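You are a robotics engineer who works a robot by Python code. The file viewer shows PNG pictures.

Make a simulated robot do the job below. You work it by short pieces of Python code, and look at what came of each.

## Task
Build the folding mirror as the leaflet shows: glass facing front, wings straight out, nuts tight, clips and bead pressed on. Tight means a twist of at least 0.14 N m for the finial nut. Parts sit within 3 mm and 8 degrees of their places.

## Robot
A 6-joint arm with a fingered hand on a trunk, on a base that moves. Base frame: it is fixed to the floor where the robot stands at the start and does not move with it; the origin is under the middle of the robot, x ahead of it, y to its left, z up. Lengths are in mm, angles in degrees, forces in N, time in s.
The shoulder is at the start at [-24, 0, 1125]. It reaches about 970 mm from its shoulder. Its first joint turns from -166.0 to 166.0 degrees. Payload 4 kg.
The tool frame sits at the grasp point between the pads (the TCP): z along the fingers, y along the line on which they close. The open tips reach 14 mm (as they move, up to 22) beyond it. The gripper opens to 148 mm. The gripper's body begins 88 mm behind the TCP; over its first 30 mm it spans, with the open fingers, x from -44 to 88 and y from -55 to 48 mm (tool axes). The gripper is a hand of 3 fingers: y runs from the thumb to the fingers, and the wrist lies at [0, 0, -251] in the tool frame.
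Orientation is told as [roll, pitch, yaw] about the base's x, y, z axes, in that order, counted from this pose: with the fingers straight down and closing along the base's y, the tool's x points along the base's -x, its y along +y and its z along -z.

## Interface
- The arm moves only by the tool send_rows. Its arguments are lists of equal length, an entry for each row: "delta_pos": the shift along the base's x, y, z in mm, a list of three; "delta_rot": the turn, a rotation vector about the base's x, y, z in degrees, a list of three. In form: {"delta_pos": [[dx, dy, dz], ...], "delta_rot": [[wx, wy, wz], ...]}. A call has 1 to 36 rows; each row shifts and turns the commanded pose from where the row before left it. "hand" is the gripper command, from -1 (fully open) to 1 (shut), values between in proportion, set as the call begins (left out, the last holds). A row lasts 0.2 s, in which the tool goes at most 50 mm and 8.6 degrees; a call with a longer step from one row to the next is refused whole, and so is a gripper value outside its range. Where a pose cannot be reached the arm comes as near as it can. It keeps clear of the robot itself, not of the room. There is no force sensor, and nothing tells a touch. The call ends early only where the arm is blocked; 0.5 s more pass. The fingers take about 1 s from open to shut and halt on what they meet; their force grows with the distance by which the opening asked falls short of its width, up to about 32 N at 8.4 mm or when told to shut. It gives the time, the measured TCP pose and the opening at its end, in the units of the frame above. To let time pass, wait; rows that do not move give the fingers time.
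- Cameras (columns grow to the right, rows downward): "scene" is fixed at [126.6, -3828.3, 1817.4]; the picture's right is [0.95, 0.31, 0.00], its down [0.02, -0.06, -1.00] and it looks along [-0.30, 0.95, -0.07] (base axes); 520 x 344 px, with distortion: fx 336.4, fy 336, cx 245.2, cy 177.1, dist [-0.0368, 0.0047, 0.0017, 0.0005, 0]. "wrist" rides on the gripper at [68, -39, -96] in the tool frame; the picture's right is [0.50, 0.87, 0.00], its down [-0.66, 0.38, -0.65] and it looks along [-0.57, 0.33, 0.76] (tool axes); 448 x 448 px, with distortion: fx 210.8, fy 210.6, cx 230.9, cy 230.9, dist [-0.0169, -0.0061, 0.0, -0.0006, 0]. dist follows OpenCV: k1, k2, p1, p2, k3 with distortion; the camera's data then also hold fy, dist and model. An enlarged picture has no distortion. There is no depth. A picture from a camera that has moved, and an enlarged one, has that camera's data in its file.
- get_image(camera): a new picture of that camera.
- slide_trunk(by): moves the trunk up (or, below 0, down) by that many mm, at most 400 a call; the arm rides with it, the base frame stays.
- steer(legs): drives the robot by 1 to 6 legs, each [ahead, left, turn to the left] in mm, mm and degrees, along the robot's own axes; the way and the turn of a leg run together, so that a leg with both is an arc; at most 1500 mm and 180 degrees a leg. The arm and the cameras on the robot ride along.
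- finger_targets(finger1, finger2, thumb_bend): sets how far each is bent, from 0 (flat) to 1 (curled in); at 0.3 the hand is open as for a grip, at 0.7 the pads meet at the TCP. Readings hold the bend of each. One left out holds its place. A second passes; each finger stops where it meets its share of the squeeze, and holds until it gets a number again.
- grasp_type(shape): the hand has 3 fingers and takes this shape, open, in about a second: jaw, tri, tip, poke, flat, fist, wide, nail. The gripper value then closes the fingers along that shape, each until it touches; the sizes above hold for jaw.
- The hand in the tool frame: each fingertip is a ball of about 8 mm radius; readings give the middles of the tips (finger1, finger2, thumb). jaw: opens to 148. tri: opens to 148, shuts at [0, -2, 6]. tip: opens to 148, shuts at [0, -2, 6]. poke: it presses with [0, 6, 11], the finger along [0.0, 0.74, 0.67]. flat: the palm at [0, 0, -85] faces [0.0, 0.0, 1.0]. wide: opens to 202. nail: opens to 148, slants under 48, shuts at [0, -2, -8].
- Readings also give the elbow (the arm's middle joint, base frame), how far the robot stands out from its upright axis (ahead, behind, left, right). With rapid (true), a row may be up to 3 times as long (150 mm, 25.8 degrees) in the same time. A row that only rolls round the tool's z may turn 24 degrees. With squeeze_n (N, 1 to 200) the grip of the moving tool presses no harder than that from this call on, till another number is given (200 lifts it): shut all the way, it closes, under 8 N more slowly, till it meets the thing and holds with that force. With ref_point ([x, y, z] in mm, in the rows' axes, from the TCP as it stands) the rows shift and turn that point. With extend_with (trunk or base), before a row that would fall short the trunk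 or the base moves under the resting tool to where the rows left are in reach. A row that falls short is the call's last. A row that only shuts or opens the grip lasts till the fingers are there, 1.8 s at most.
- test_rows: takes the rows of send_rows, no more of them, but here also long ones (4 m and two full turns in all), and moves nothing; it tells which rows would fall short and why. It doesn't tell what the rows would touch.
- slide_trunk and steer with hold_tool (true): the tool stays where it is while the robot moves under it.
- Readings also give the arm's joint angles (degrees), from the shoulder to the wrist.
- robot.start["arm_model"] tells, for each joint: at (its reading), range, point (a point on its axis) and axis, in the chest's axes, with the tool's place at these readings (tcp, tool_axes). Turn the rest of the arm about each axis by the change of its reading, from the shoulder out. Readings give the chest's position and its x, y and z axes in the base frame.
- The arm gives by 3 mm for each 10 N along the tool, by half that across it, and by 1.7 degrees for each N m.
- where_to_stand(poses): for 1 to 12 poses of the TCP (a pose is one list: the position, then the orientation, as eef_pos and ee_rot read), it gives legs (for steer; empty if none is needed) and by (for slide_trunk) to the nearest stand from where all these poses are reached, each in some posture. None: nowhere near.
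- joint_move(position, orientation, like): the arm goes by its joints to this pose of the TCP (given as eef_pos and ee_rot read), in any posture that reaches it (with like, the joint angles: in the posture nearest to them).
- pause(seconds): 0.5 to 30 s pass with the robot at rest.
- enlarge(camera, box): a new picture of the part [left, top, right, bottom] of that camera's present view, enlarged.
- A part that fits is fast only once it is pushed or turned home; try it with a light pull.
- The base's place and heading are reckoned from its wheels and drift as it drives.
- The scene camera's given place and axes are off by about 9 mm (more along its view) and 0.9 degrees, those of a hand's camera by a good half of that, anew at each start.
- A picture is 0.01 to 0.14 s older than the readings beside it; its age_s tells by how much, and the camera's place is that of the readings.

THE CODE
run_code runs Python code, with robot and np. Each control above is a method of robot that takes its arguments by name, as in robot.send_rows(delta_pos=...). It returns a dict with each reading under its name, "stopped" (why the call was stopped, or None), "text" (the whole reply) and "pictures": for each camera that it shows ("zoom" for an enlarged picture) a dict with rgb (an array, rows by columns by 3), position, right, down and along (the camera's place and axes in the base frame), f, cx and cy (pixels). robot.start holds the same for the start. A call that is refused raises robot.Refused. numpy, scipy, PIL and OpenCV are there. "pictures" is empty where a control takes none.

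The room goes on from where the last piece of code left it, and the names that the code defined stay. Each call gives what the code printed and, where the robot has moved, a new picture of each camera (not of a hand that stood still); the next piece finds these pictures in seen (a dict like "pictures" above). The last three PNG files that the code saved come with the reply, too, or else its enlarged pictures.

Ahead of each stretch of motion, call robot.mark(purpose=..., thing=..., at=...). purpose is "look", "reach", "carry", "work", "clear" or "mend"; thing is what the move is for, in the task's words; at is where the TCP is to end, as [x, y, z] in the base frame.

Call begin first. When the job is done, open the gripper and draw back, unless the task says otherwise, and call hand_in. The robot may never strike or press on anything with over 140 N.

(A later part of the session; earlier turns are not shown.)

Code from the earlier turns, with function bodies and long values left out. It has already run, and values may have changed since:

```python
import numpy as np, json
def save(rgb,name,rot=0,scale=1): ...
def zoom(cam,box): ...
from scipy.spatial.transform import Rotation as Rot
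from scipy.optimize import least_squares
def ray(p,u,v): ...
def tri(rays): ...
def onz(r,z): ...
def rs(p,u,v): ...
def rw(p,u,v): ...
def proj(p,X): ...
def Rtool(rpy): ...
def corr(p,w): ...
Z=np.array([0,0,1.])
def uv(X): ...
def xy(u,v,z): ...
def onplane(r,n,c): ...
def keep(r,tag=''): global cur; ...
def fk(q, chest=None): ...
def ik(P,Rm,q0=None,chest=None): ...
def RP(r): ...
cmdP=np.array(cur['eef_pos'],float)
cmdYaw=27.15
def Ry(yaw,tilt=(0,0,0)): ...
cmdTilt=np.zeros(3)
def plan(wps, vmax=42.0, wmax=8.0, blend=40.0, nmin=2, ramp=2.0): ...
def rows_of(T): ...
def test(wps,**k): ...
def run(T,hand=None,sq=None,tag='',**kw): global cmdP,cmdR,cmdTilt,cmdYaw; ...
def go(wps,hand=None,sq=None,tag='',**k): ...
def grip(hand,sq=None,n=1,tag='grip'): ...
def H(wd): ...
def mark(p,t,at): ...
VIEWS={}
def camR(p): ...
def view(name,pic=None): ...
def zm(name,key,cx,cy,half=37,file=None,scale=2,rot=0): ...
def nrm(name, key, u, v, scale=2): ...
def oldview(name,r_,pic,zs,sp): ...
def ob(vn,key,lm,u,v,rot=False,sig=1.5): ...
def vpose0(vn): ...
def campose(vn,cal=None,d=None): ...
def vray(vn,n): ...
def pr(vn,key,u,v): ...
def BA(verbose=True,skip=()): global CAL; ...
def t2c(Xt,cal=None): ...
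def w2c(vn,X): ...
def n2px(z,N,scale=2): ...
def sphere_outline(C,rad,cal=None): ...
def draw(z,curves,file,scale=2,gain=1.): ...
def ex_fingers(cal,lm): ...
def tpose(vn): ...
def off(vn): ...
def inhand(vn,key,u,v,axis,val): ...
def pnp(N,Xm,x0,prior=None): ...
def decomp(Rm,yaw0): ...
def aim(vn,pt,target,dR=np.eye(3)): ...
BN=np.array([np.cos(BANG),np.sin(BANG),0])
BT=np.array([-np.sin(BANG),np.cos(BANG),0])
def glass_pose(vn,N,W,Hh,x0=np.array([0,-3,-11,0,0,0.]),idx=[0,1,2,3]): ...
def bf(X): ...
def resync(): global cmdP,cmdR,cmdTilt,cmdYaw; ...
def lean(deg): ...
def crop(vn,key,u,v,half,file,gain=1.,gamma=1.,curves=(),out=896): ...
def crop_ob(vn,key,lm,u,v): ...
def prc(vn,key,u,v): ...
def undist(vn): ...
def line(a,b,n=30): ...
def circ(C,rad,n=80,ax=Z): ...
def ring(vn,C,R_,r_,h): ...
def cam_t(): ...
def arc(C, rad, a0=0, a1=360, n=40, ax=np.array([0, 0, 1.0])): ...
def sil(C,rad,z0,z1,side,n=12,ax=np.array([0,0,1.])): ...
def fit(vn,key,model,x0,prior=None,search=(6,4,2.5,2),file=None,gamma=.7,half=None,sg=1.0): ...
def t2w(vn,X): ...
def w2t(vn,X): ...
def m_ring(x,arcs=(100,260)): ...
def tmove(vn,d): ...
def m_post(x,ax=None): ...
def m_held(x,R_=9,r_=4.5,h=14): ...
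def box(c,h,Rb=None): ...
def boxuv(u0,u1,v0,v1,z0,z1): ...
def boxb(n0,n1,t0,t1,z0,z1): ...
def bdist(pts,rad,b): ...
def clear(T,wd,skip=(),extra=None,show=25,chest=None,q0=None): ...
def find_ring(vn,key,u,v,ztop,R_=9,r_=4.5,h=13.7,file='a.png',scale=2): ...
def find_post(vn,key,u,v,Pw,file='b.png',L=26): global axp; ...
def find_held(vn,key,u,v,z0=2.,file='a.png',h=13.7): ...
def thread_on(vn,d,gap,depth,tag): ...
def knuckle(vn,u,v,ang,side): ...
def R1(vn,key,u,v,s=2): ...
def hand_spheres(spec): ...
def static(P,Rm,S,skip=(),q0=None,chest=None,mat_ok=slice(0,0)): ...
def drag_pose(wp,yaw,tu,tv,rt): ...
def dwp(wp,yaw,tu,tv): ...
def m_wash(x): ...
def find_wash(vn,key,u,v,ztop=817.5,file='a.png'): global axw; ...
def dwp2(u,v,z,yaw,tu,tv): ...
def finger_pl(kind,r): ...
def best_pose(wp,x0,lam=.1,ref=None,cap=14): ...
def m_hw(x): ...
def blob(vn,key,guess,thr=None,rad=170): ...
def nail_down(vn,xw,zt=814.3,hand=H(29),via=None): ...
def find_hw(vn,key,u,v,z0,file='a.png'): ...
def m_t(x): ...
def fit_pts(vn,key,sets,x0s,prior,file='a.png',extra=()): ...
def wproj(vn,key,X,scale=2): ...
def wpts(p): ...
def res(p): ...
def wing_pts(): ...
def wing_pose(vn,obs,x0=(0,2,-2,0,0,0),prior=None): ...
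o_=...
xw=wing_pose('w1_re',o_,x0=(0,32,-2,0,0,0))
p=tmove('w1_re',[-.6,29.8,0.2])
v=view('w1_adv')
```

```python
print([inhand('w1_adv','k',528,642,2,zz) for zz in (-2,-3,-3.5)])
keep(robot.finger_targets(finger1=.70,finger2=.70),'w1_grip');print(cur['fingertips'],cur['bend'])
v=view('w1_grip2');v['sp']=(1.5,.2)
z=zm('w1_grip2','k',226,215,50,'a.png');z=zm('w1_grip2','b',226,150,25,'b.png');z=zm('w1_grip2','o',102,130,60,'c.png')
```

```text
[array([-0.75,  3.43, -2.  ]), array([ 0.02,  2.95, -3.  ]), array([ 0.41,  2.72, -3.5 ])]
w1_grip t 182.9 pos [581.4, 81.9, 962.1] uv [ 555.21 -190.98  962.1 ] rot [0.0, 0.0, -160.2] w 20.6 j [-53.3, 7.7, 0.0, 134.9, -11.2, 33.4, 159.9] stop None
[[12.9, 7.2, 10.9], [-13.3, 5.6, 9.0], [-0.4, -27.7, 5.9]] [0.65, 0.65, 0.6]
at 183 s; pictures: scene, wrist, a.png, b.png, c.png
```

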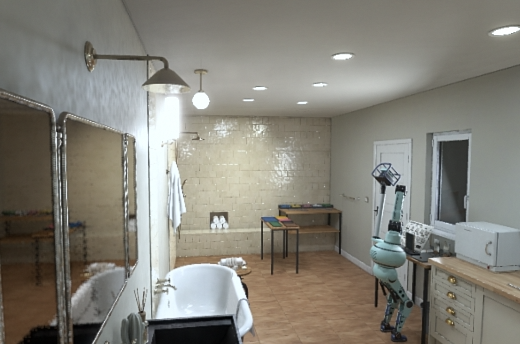

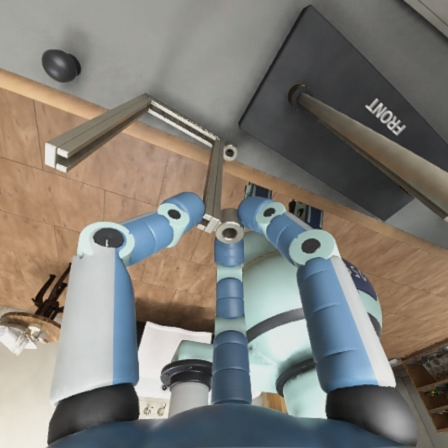

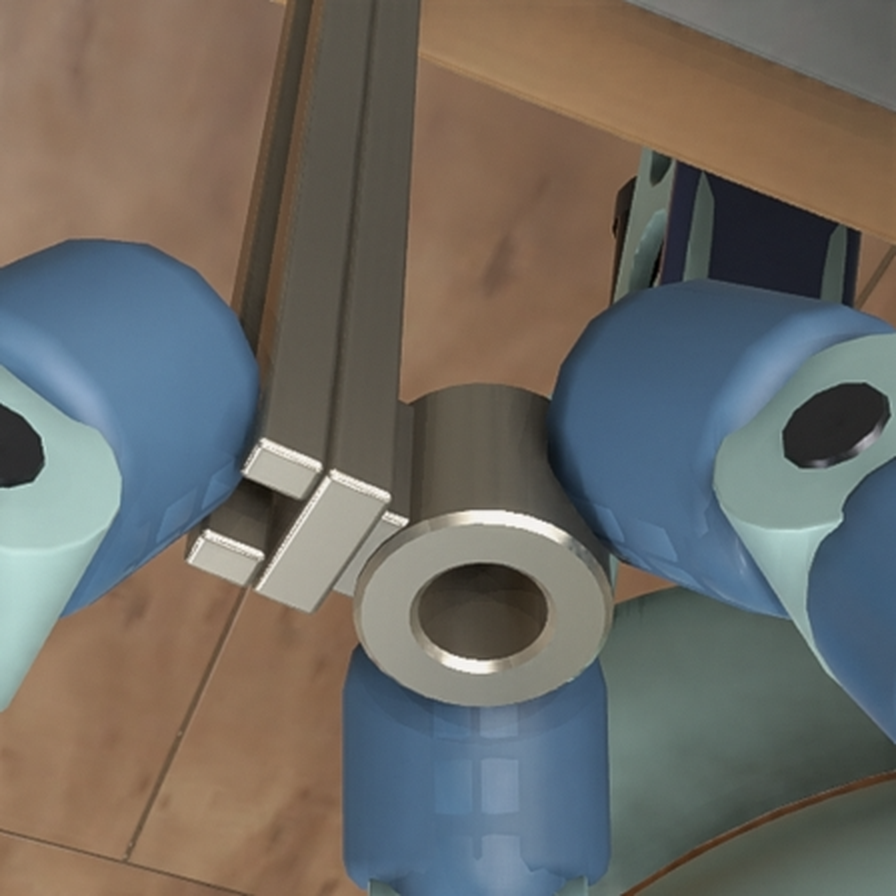

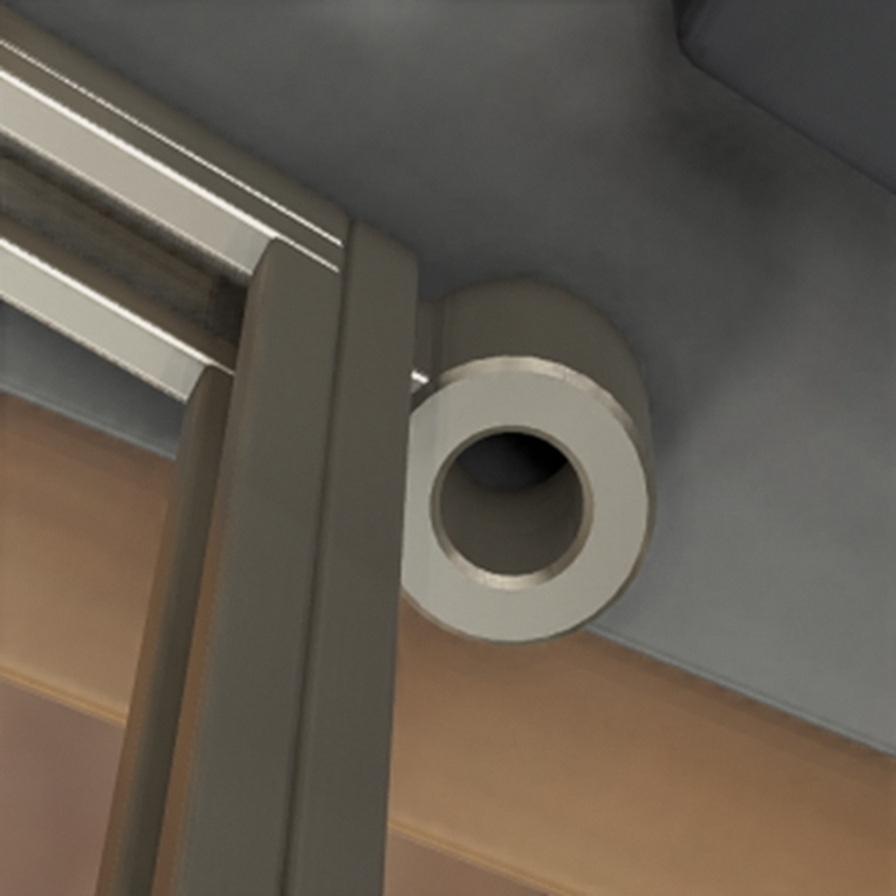

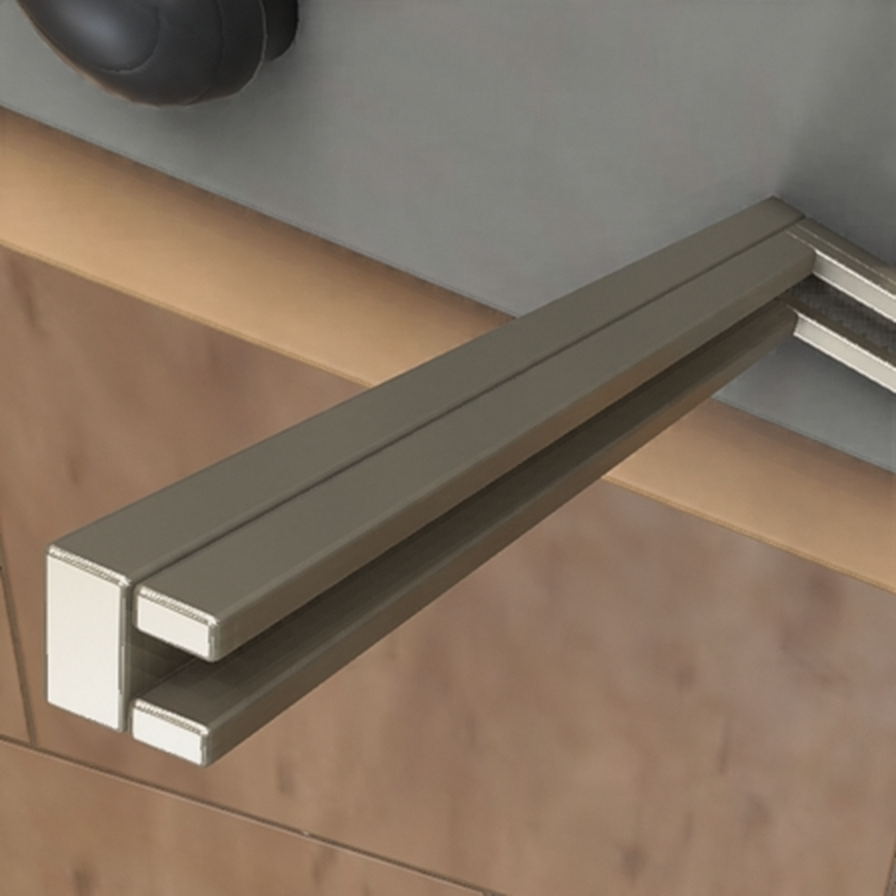

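```python
mark('carry','wing frame',cmdP+25*Z)
go([(cmdP+25*Z,None)],vmax=10,tag='w1_lift');print(cur['fingertips'],cur['bend'],cur['shape'])
v=view('w1_lift');v['sp']=(1.5,.2)
z=zm('w1_lift','k',226,215,50,'a.png');z=zm('w1_lift','b',226,150,25,'b.png');z=zm('w1_lift','o',102,130,60,'c.png')
```

```text
w1_lift t 184.2 pos [581.0, 81.9, 986.5] uv [ 554.86 -190.8   986.5 ] rot [0.0, 0.0, -160.2] w 18.6 j [-53.7, 4.5, 0.0, 133.7, -10.1, 37.8, 159.0] stop None
   err(meas-cmd) uv [ 1.92 -0.99 -0.89] rot [0.  0.  0.1] chest [488.5, -261.0, 1129.4]
[[11.4, 5.6, 8.2], [-10.7, 3.8, 8.4], [-0.4, -27.7, 5.9]] [0.67, 0.67, 0.6] fingers
at 184 s; pictures: scene, wrist, a.png, b.png, c.png
```

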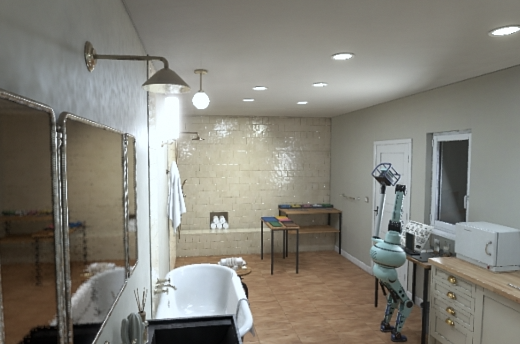

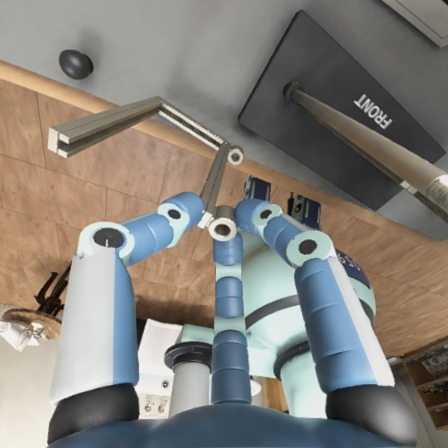

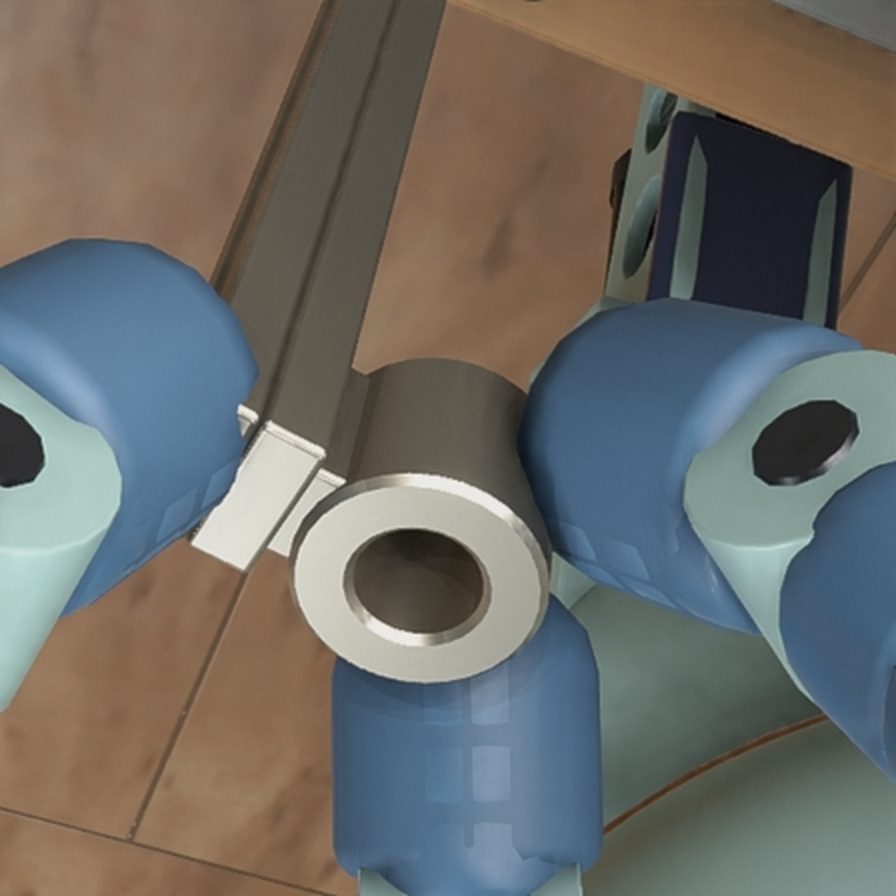

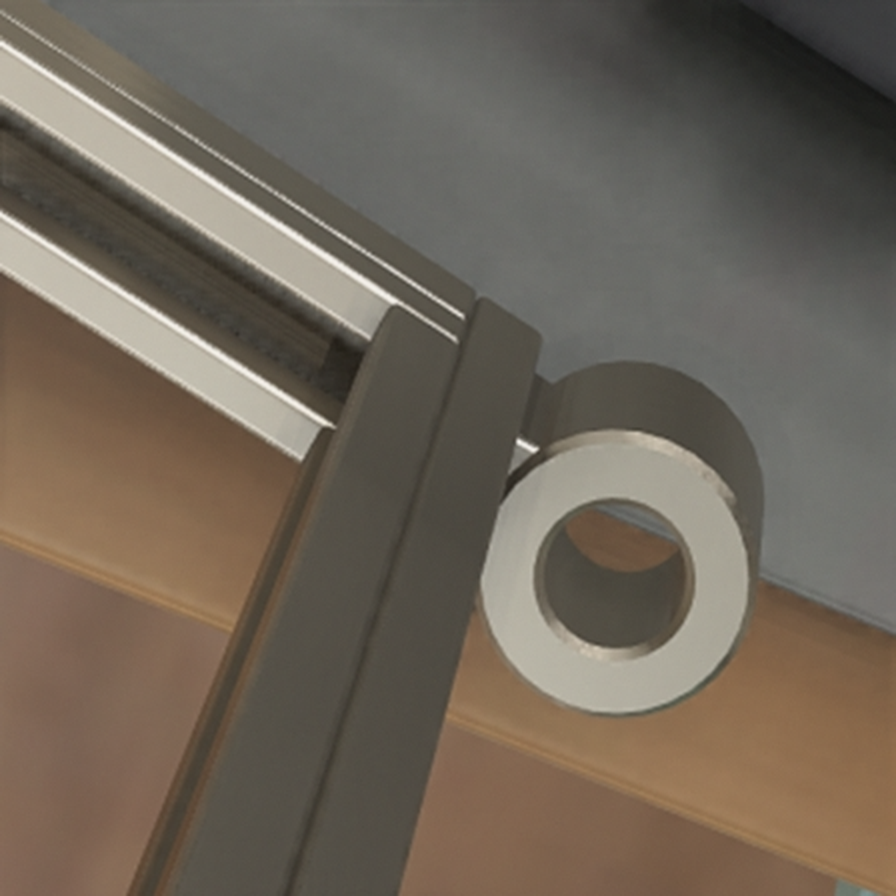

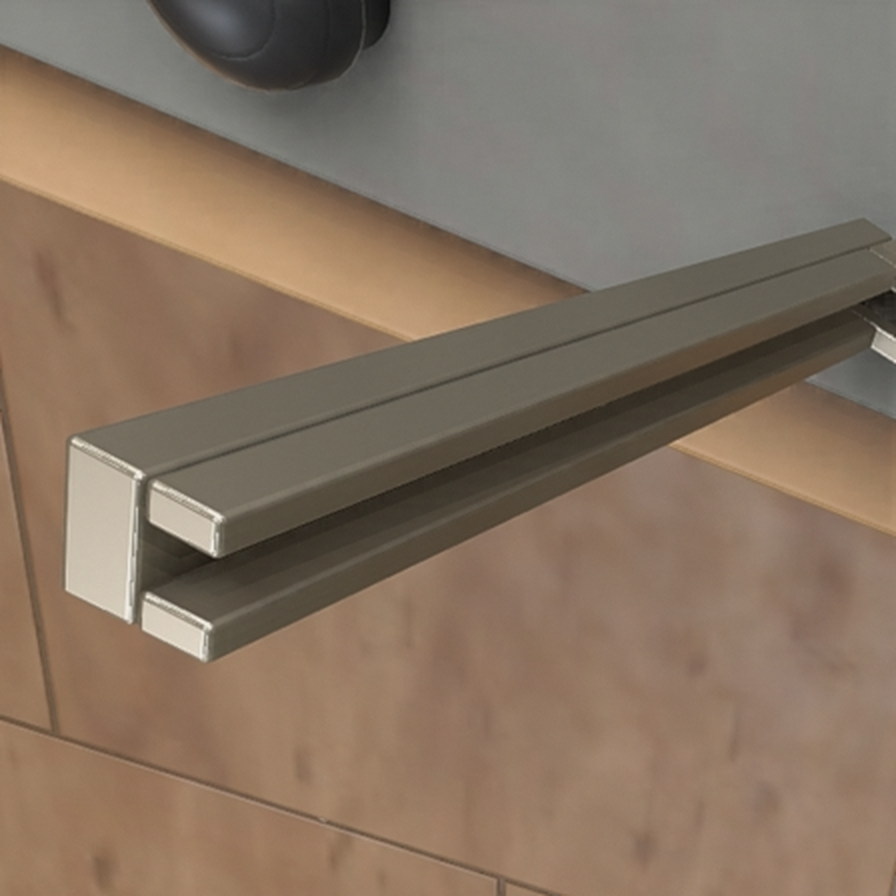

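```python
o_={'k':dict(top=(416,586),webP=(327,453),webM=(247,573),w1P=(266,420),w1M=(190,540)),
    'b':dict(bot=(614,579)),'o':dict(olP=(226,517),olM=(209,664),obP=(68,435),obM=(63,591),oM=(872,325),ob0P=(864,217))}
xw=wing_pose('w1_lift',o_,x0=(0,-2,-2,0,0,0))
Rr=Rot.from_rotvec(np.radians(xw[3:]));M=wing_pts()
for k in ['lipP','lipM','ob0P','foot']: print(k,xw[:3]+Rr.apply(M[k]),uv(t2w('w1_lift',xw[:3]+Rr.apply(M[k]))))
for t in cur['fingertips']: print('tip in wing frame',Rr.inv().apply(np.array(t)-xw[:3]))
o_={'k':dict(top=(483,618),lipP=(262,438),lipM=(187,561),webP=(391,494),webM=(315,613)),
    'b':dict(bot=(511,507)),'o':dict(olP=(221,616),olM=(208,767),obP=(47,543),obM=(46,703),oP=(817,248),oM=(797,313),ob0P=(773,196))}
xw0=wing_pose('w1_grip2',o_,x0=(0,-2,-2,0,0,0));Rr0=Rot.from_rotvec(np.radians(xw0[3:]))
for t in VIEWS['w1_grip2']['tips']: print('tip in wing frame',Rr0.inv().apply(np.array(t)-xw0[:3]))
```

```text
wing in tool [-0.79 -5.21 -0.94 -5.43 -0.14  1.71] sd [0.15 0.09 0.14 0.05 0.06 0.09] cost 14.6 foot [ -1.39   9.06 149.08]
lipP [  5.7  -24.93   0.96] [ 563.78 -166.71  985.54]
lipM [ -6.1  -25.29   0.94] [ 552.12 -164.88  985.55]
ob0P [  7.48 -90.37 158.57] [ 573.78 -102.05  827.91]
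foot [ -1.39   9.06 149.08] [ 552.51 -199.58  837.42]
tip in wing frame [12.52  9.53 10.08]
tip in wing frame [-9.62  8.37 10.19]
tip in wing frame [ -0.27 -23.04   4.68]
wing in tool [-0.76 -0.07 -1.31  0.09  0.04  0.7 ] sd [0.13 0.07 0.12 0.04 0.05 0.11] cost 16.8 foot [ -0.66  -0.3  149.38]
tip in wing frame [13.74  7.12 12.21]
tip in wing frame [-12.47   5.84  10.3 ]
tip in wing frame [  0.02 -27.62   7.26]
at 184 s; pictures: none, as the robot has not moved
```

```python
RWL=np.c_[BN,-BT,-Z];RWR=np.c_[-BN,BT,-Z]
def wing_aim(vn,xw,Rt,pt,target):
    Rr=Rot.from_rotvec(np.radians(xw[3:])).as_matrix();Rm,Pp=tpose(vn);dR=Rt@(Rm@Rr).T
    return aim(vn,xw[:3]+Rr@pt,target,dR)
def wing_spheres(xw):
    Rr=Rot.from_rotvec(np.radians(xw[3:]));P=[(0,-15,z,7.5) for z in np.linspace(5,145,8)]+[(0,-95,z,7.5) for z in np.linspace(5,145,8)]+[(0,-y,144,7.5) for y in np.linspace(25,85,5)]+[(0,0,143,10)]
    P=np.array(P,float);return np.c_[xw[:3]+Rr.apply(P[:,:3]),P[:,3]]
foot=wing_pts()['foot']
PLq=xy(629.9,-226.3,1043.8)
w=wing_aim('w1_lift',xw,RWL,foot,PLq+28*Z);print(uv(w[0]),w[1:])
m1=(np.r_[cmdP[:2]+.15*(w[0]-cmdP)[:2],w[0][2]+6],w[1],w[2])
wps=[m1,w];T=plan(wps,vmax=32,blend=35,ramp=3);clear(T,24,skip=['wing1'],extra=wing_spheres(xw),show=40);test(wps,vmax=32,blend=35,ramp=3)
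```

```text
[ 628.09 -230.53 1221.96] (np.float64(-159.13143392139136), array([5.16, 1.75, 0.  ]))
clearance {'postL': (19.1, 1.5, 'finger'), 'base': (22.9, 0.0, 'held'), 'frame': (27.9, 0.0, 'finger'), 'glass': (28.4, 0.0, 'finger')} rows 13 | q min [-54. -15.   0. 108. -10.  38. 137.] max [-41.   4.   0. 134.  -1.  75. 159.]
13 rows: every row is in reach
fingertips at the last pose, as now bent (base frame): [[678.0, 80.0, 1212.0], [657.0, 73.0, 1212.0], [657.0, 105.0, 1218.0]]
at 184 s; pictures: scene, wrist
```

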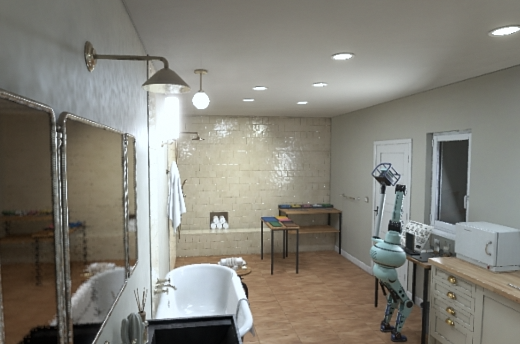

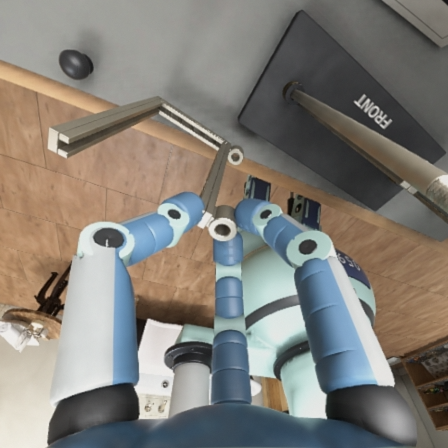

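```python
mark('carry','wing frame',w[0])
run(T,tag='w1_post');print(cur['fingertips'],cur['bend'])
v=view('w1_post');v['sp']=(1.5,.2)
z=zm('w1_post','k',226,215,50,'a.png');z=zm('w1_post','b',232,150,25,'b.png');z=zm('w1_post','o',108,130,62,'c.png')
```

```text
w1_post t 187.2 pos [665.6, 78.5, 1221.1] uv [ 628.69 -232.23 1221.1 ] rot [-5.4, 0.2, -159.1] w 18.7 j [-40.4, -12.1, 0.0, 107.4, -1.4, 74.9, 136.7] stop None
   err(meas-cmd) uv [ 0.6  -1.71 -0.86] rot [-0.04 -0.01  0.04] chest [488.5, -261.0, 1129.4]
[[9.9, 5.0, 9.7], [-10.7, 3.8, 8.4], [-0.4, -27.7, 5.9]] [0.67, 0.67, 0.6]
at 187 s; pictures: scene, wrist, a.png, b.png, c.png
```

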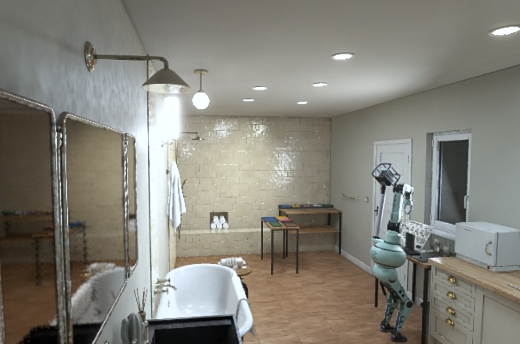

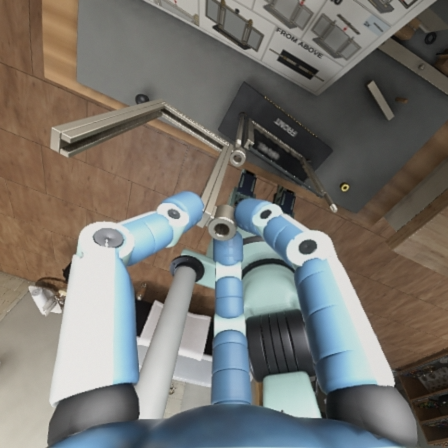

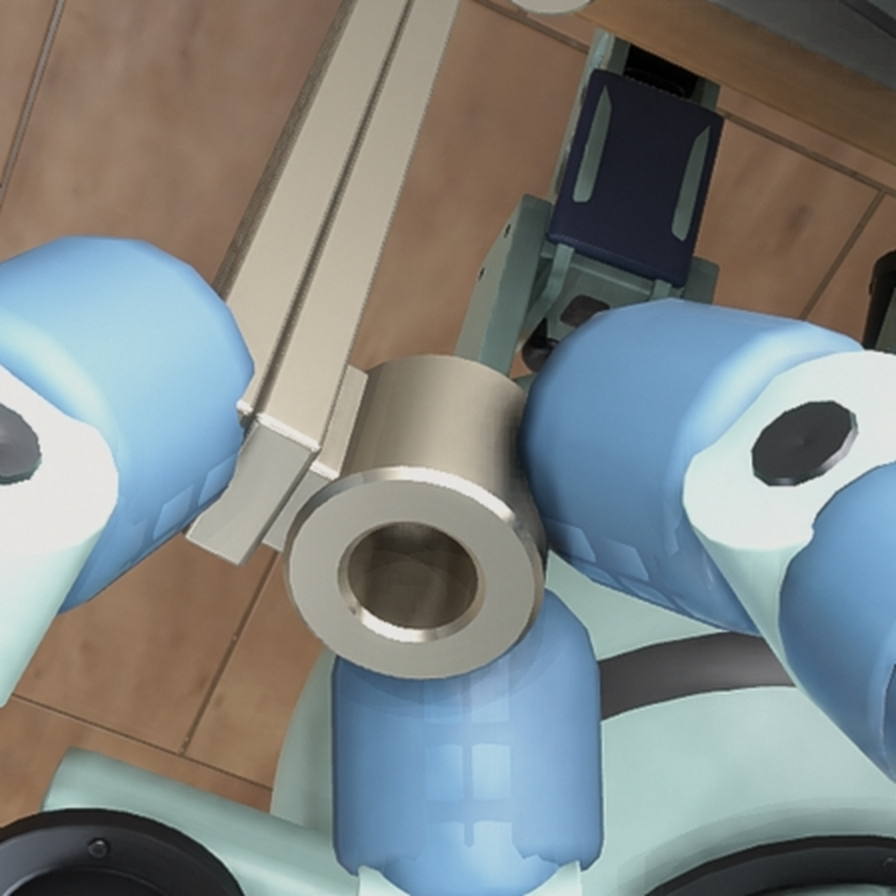

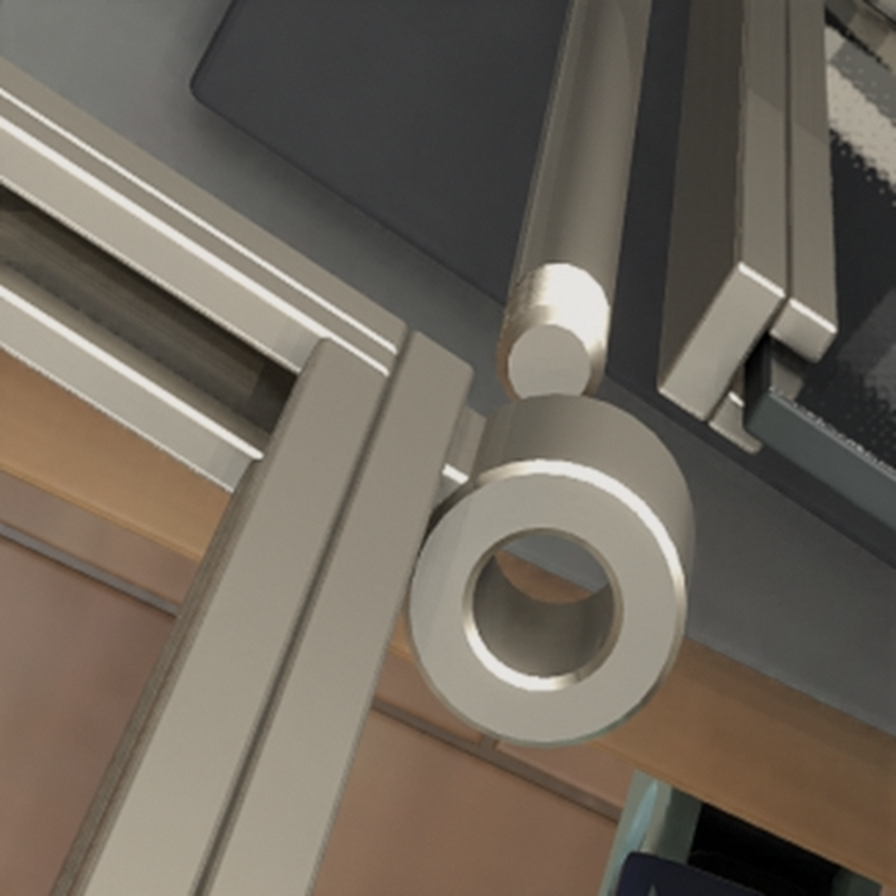

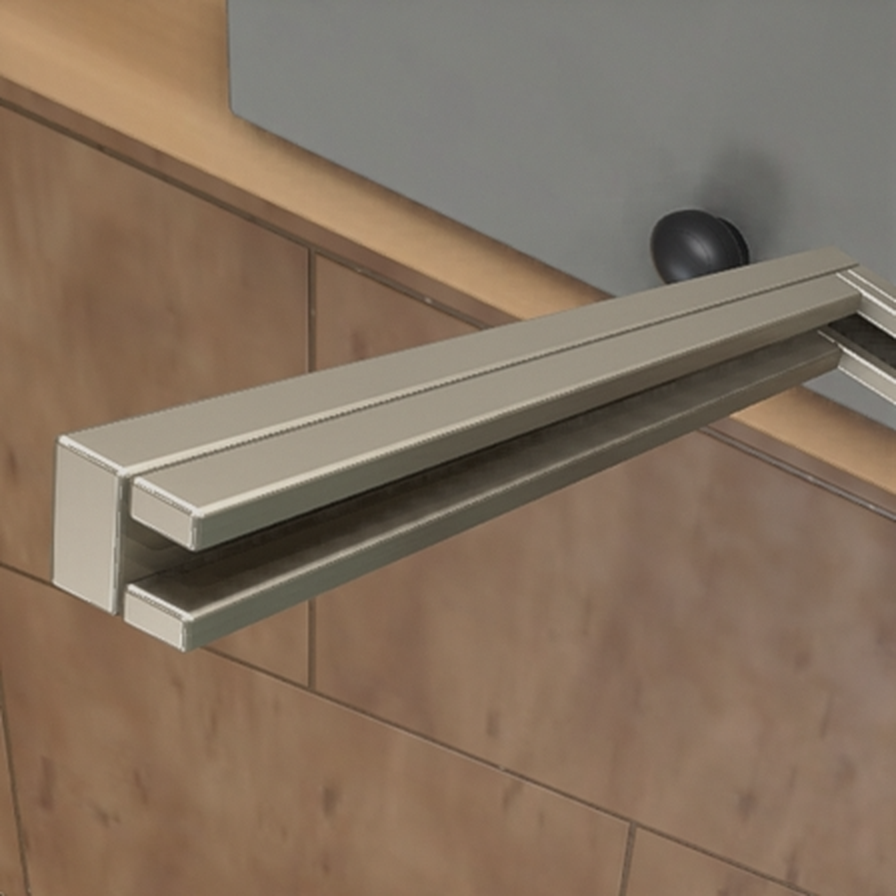

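```python
vn='w1_post'
o_={'k':dict(top=(411,582),webP=(320,448),webM=(240,566),w1P=(260,414),w1M=(185,536)),
    'b':dict(bot=(544,609)),'o':dict(olP=(204,513),olM=(187,653),obP=(57,433),obM=(52,583),oP=(861,291),oM=(841,352),ob0P=(831,246))}
xw=wing_pose(vn,o_,x0=xw)
pt=w2t(vn,PLq);pp=inhand(vn,'b',548,362,2,pt[2]);print('post world',pt,'pic',pp,uv(t2w(vn,pp)))
Rr=Rot.from_rotvec(np.radians(xw[3:]));M=wing_pts()
print('foot',uv(t2w(vn,xw[:3]+Rr.apply(M['foot']))),'top',uv(t2w(vn,xw[:3])))
Rwing=tpose(vn)[0]@Rr.as_matrix();print('rot err',np.degrees(Rot.from_matrix(Rwing@RWL.T).as_rotvec()))
axp=tpose(vn)[0].T@(-Z);axw=Rr.apply([0,0,1.]);ft=xw[:3]+Rr.apply(M['foot'])
cs=[(t2c(c),'lime') for c in [arc(pp,2.9,0,360,40,axp),arc(pp+11.8*axp,4,-90,90,20,axp),sil(pp,4,1,126,1,10,axp),sil(pp,4,1,126,-1,10,axp)]]
cs+=[(t2c(c),'red') for c in [arc(ft-.4*axw,9,-90,90,40,axw),arc(ft-.4*axw,4.5,90,270,40,axw),arc(ft-15.6*axw,9,0,360,40,axw),arc(ft-15.6*axw,4.5,0,360,40,axw)]]
crop(vn,'b',560,450,330,'a.png',curves=cs);
```

```text
wing in tool [-0.69 -5.72 -0.93 -6.89 -0.37  1.18] sd [0.14 0.08 0.13 0.04 0.05 0.08] cost 12.9 foot [ -1.85  12.35 148.68]
post world [ -0.16  10.61 177.8 ] pic [ -0.68  11.69 177.8 ] [ 629.27 -227.32 1043.7 ]
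foot [ 627.64 -230.55 1072.62] top [ 628.71 -226.69 1223.27]
rot err [-1.49 -0.3   0.47]
at 187 s; pictures: a.png
```

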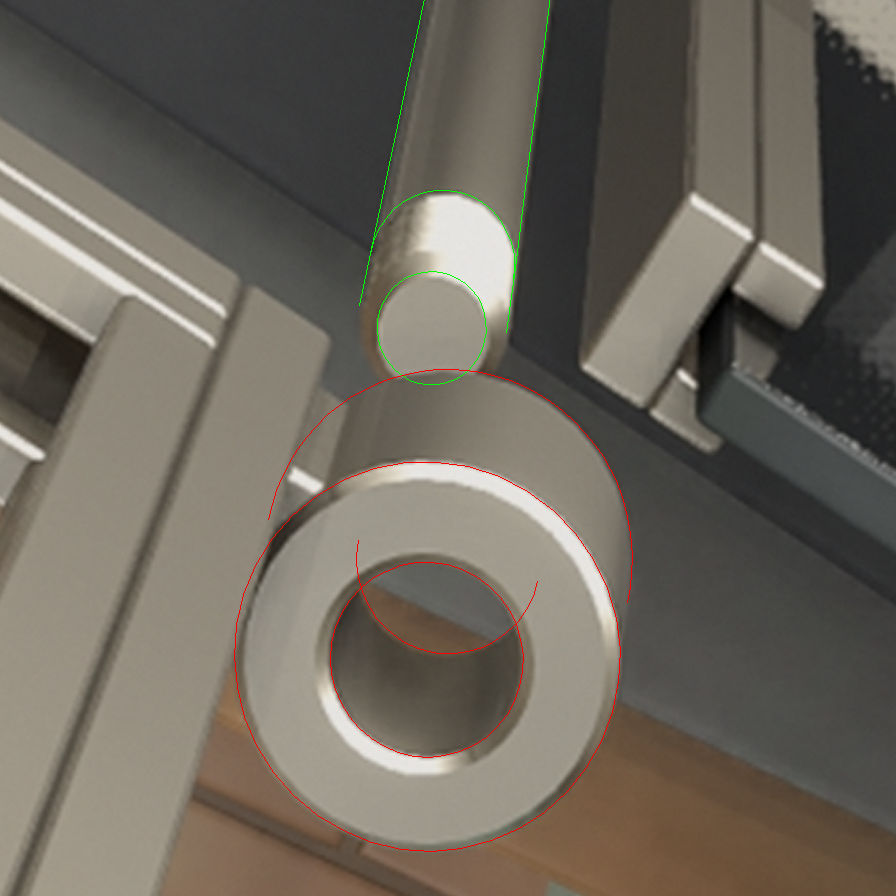

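```python
Pp_=t2w(vn,pp)
w=wing_aim(vn,xw,RWL,foot,Pp_+4*Z);print(uv(w[0]),w[1:])
go([w],vmax=10,wmax=2,tag='w1_near');print(cur['fingertips'],cur['bend'])
v=view('w1_near');v['sp']=(1.5,.2)
z=zm('w1_near','k',226,215,50,'a.png');z=zm('w1_near','b',232,150,25,'b.png');z=zm('w1_near','o',108,130,62,'c.png')
```

```text
[ 628.61 -231.11 1196.95] (np.float64(-159.59009047856662), array([6.67, 2.  , 0.  ]))
w1_near t 188.5 pos [666.0, 79.2, 1196.9] uv [ 629.37 -231.79 1196.9 ] rot [-6.7, 0.7, -159.6] w 18.7 j [-39.5, -12.7, 0.0, 112.3, -0.7, 69.3, 136.1] stop None
   err(meas-cmd) uv [ 0.75 -0.68 -0.05] rot [-0.14 -0.32  0.02] chest [488.5, -261.0, 1129.4]
[[9.9, 5.0, 9.7], [-10.7, 3.8, 8.4], [-0.4, -27.7, 5.9]] [0.67, 0.67, 0.6]
at 189 s; pictures: scene, wrist, a.png, b.png, c.png
```

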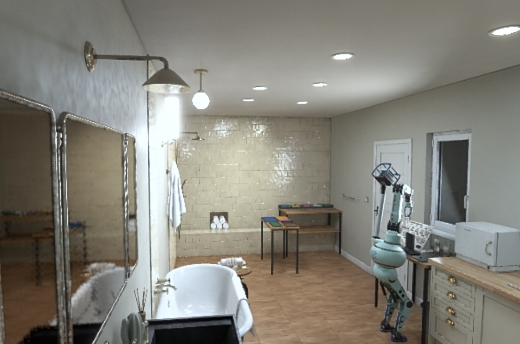

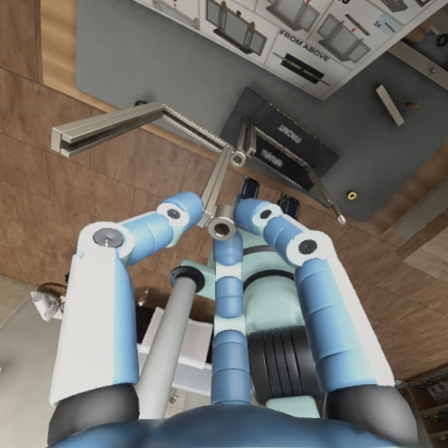

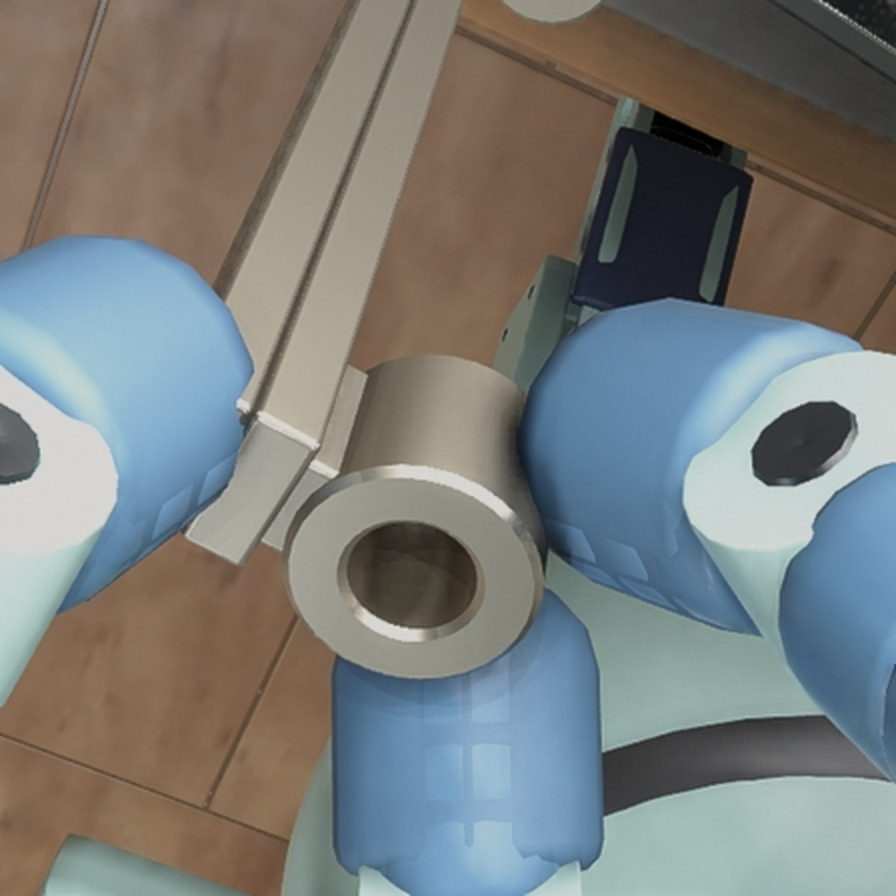

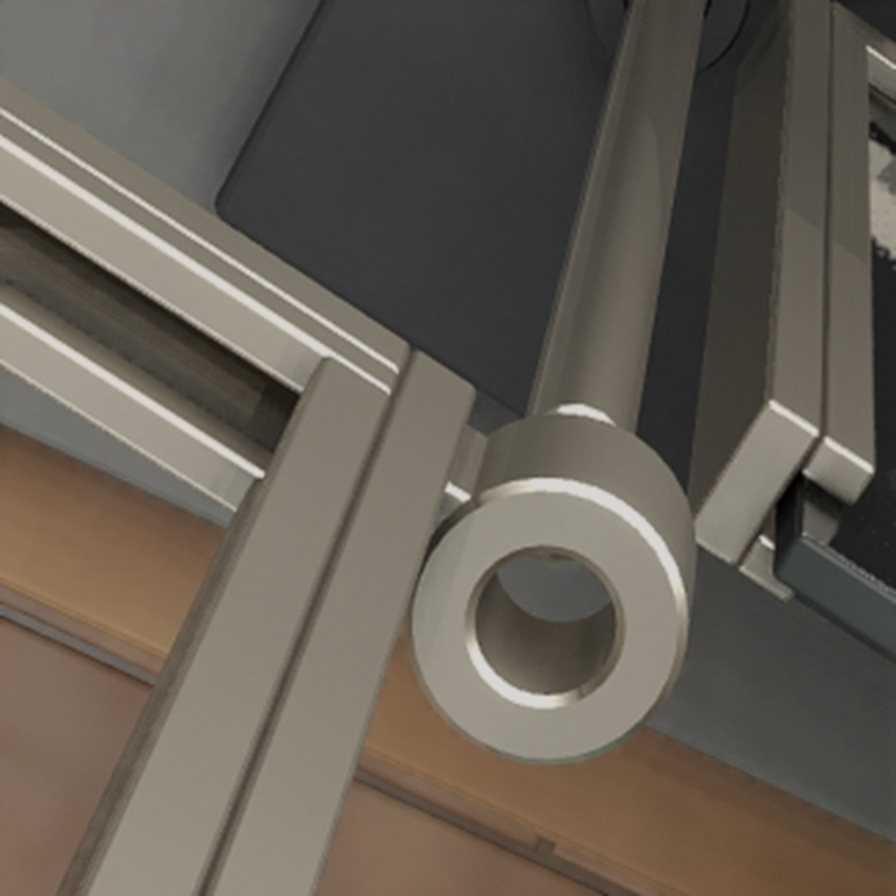

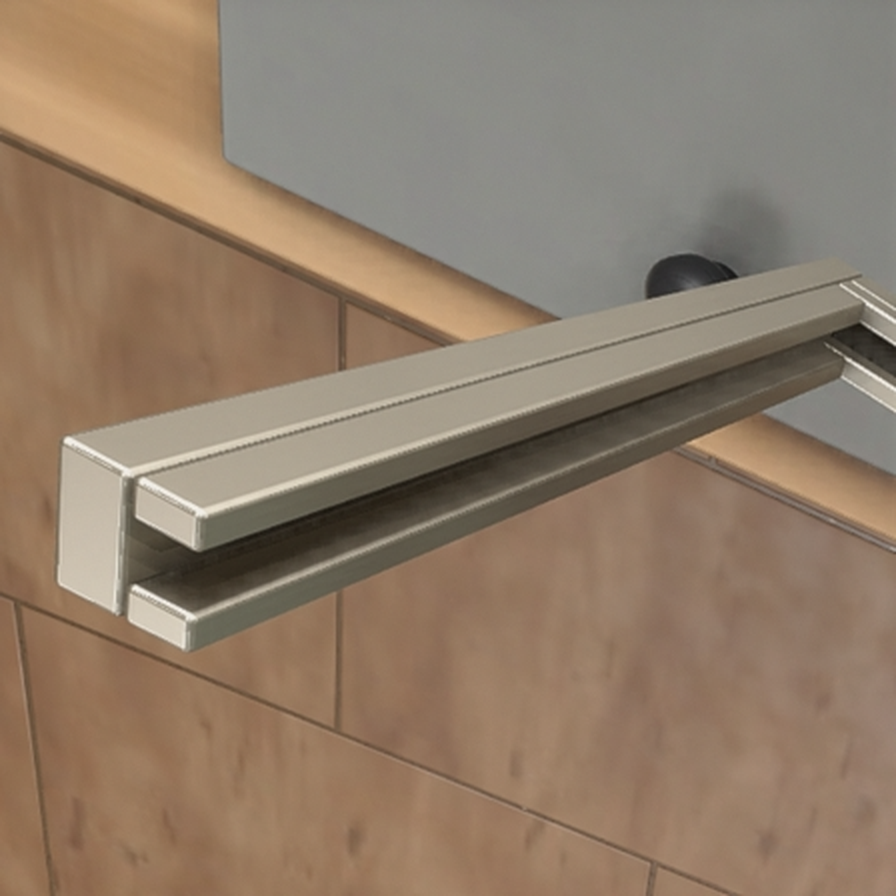

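```python
vn='w1_near'
o_={'k':dict(top=(410,581),webP=(319,447),webM=(240,566),w1P=(260,413),w1M=(185,535)),
    'b':dict(bot=(547,627)),'o':dict(olP=(209,515),olM=(191,654),obP=(62,435),obM=(56,584),oP=(864,303),oM=(843,362),ob0P=(834,258))}
xw=wing_pose(vn,o_,x0=xw)
def post_from(vn,key,z,edges,thread=None,far=None,Pw=None):
    # post top in the tool frame at height z from shaft outline points, the thread line's apex and the tip's far edge
    zz=VIEWS[vn]['zs'][key];axp=tpose(vn)[0].T@(-Z);P0=w2t(vn,Pw)
    def dist(c,p):
        px=n2px(zz,t2c(c),2);d=np.linalg.norm(px-p,axis=1);k=min(d.argmin(),len(px)-2);t=px[k+1]-px[k];t/=np.linalg.norm(t);return (np.array(p)-px[k])@[-t[1],t[0]]
    def C_(x): 
        c=P0+np.r_[x,0];return c-axp*((c-P0)@axp)
    def f(x):
        C=C_(x);r=[]
        for p in edges: r.append(min([dist(sil(C,4,1,180,s,200,axp),p) for s in (1,-1)],key=abs)/2)
        if thread: r.append(dist(arc(C+11.8*axp,4,-90,90,90,axp),thread)/2)
        if far: r.append(dist(arc(C+1.1*axp,4,90,270,90,axp),far)/2)
        return np.r_[r,x/3]
    s=least_squares(f,[0,0.]);print('post resid',s.fun);return C_(s.x)
pp=post_from(vn,'b',None,[(530,408),(560,285),(590,155),(637,425),(660,280),(682,130)],(580,403),(555,562),PLq)
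Rr=Rot.from_rotvec(np.radians(xw[3:]));ft=xw[:3]+Rr.apply(foot)
print('post',pp,uv(t2w(vn,pp)),'foot',ft,uv(t2w(vn,ft)),'top',uv(t2w(vn,xw[:3])))
axp=tpose(vn)[0].T@(-Z);axw=Rr.apply([0,0,1.])
cs=[(t2c(c),'lime') for c in [arc(pp+1.1*axp,4,0,360,40,axp),arc(pp+11.8*axp,4,-90,90,20,axp),sil(pp,4,1,126,1,10,axp),sil(pp,4,1,126,-1,10,axp)]]
cs+=[(t2c(c),'red') for c in [arc(ft-.4*axw,9,-90,90,40,axw),arc(ft-.4*axw,4.5,0,360,40,axw),arc(ft-15.6*axw,9,0,360,40,axw),arc(ft-15.6*axw,4.5,0,360,40,axw)]]
crop(vn,'b',560,520,260,'a.png',curves=cs);
```

```text
wing in tool [-0.61 -5.79 -0.96 -7.24 -0.78  0.95] sd [0.15 0.09 0.15 0.05 0.06 0.09] cost 14.6 foot [ -2.82  13.17 148.52]
post resid [ 1.15  0.87 -0.26 -0.21 -0.42 -1.52  1.12  1.29 -0.06  0.26]
post [ -1.78  12.69 152.74] [ 629.63 -227.06 1043.8 ] foot [ -2.82  13.17 148.52] [ 628.42 -227.9  1047.92] top [ 628.91 -226.68 1198.61]
at 189 s; pictures: a.png
```

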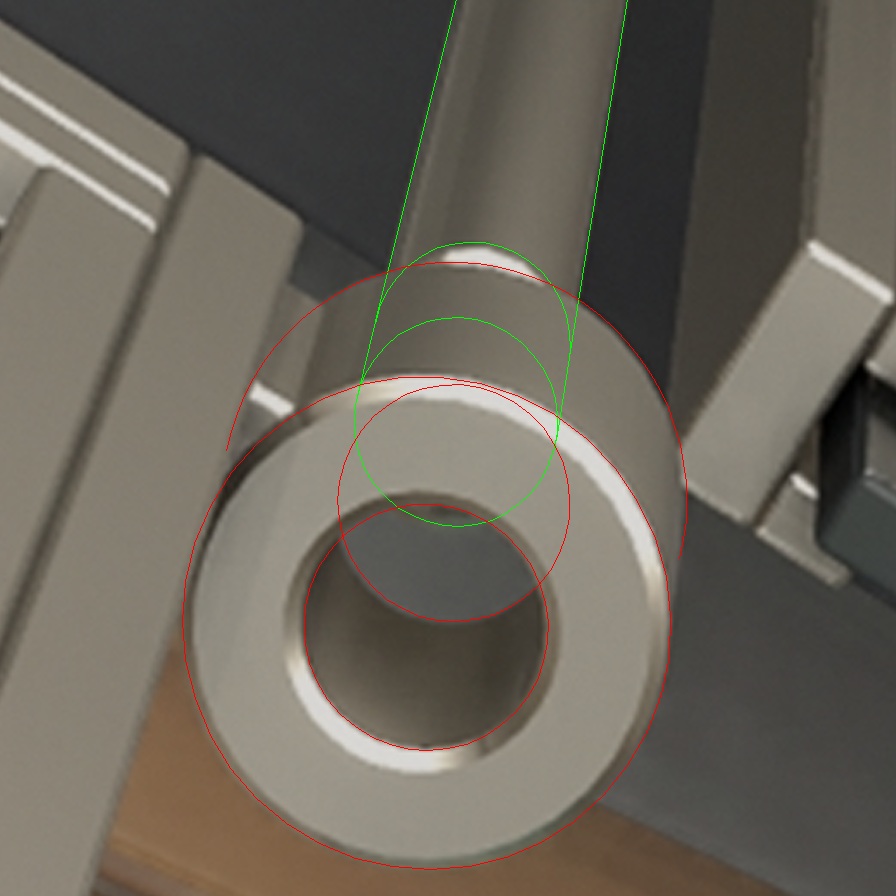

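```python
d=xy(1.3,1.2,0)
pts=[cmdP,cmdP+d*.8-.8*Z]+[cmdP+d-k*Z for k in (2,3.5,5.5,8,11.5,16,21)]
mark('carry','wing frame',pts[-1])
run(np.array([np.r_[q,cmdYaw,cmdTilt] for q in pts]),tag='w1_in');print(cur['fingertips'],cur['bend'])
v=view('w1_in');v['sp']=(1.5,.2)
z=zm('w1_in','k',226,215,50,'a.png');z=zm('w1_in','b',232,150,25,'b.png')
```

```text
w1_in t 190.5 pos [668.0, 80.6, 1180.1] uv [ 631.78 -231.45 1180.1 ] rot [-7.4, 0.9, -159.7] w 18.5 j [-38.9, -12.3, 0.0, 114.6, -0.1, 65.8, 135.3] stop None
   err(meas-cmd) uv [ 1.87 -1.54  4.15] rot [ 0.58 -0.26 -0.08] chest [488.3, -261.2, 1129.4]
[[5.2, 4.6, 7.9], [-7.7, 3.7, 8.1], [0.1, -28.0, 5.7]] [0.69, 0.68, 0.59]
at 191 s; pictures: scene, wrist, a.png, b.png
```

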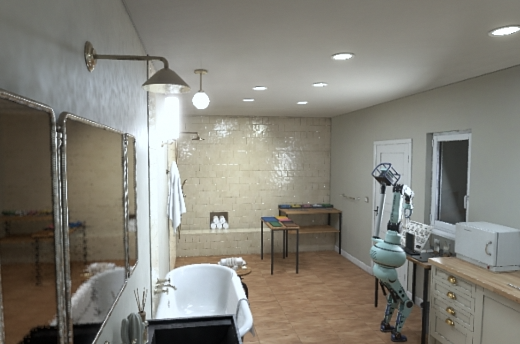

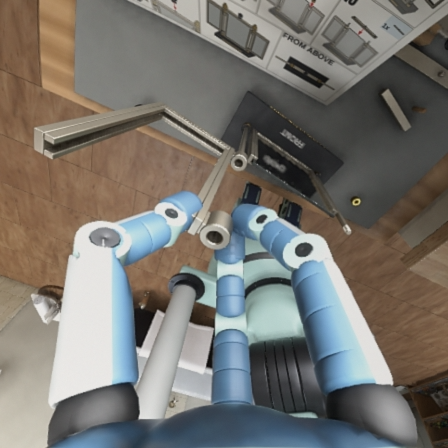

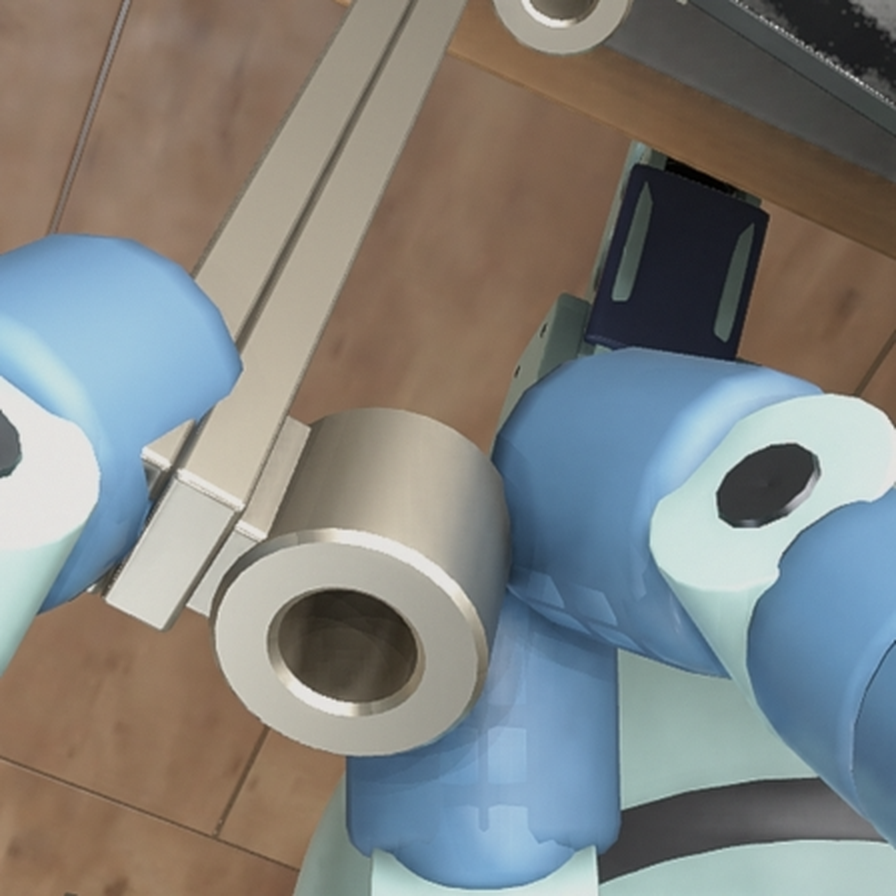

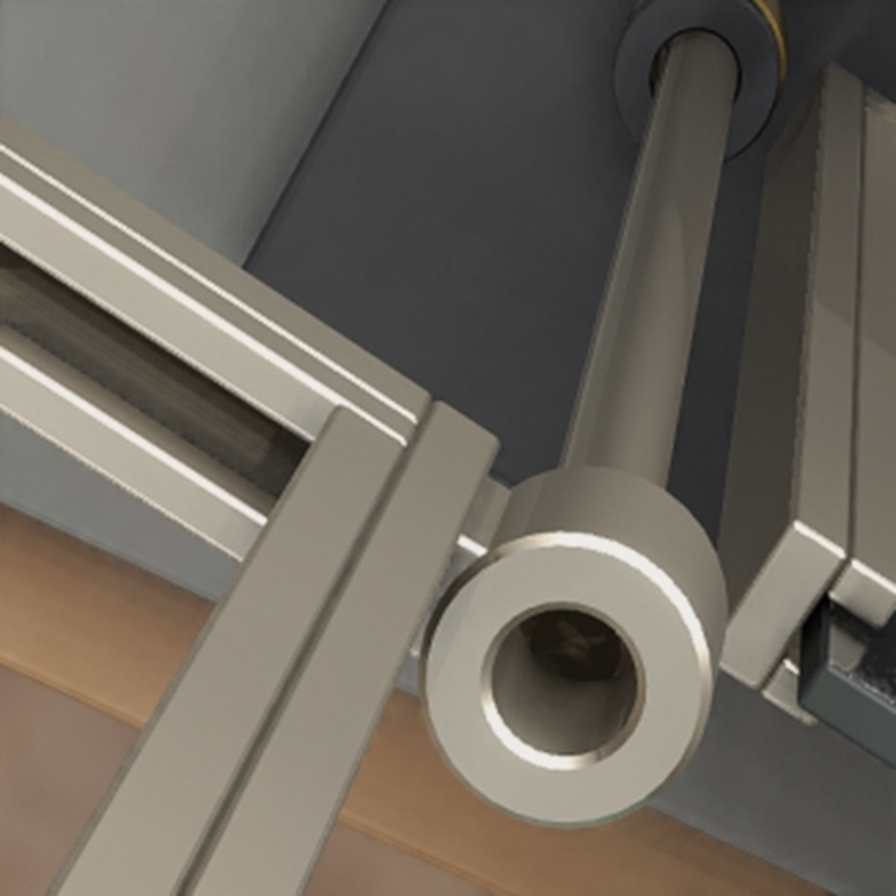

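```python
vn='w1_in'
z=zm('w1_in','o',100,135,70,'c.png')
o_={'k':dict(top=(346,652),webP=(248,507),webM=(163,632),w1P=(180,467),w1M=(105,597)),
    'b':dict(bot=(563,686))}
xw1=wing_pose(vn,o_,x0=xw)
```

```text
wing in tool [-1.29 -9.96 -9.72 -9.27 -0.22  1.9 ] sd [0.66 0.27 0.8  0.05 0.17 0.51] cost 2.2 foot [ -2.26  14.31 139.01]
at 191 s; pictures: c.png
```

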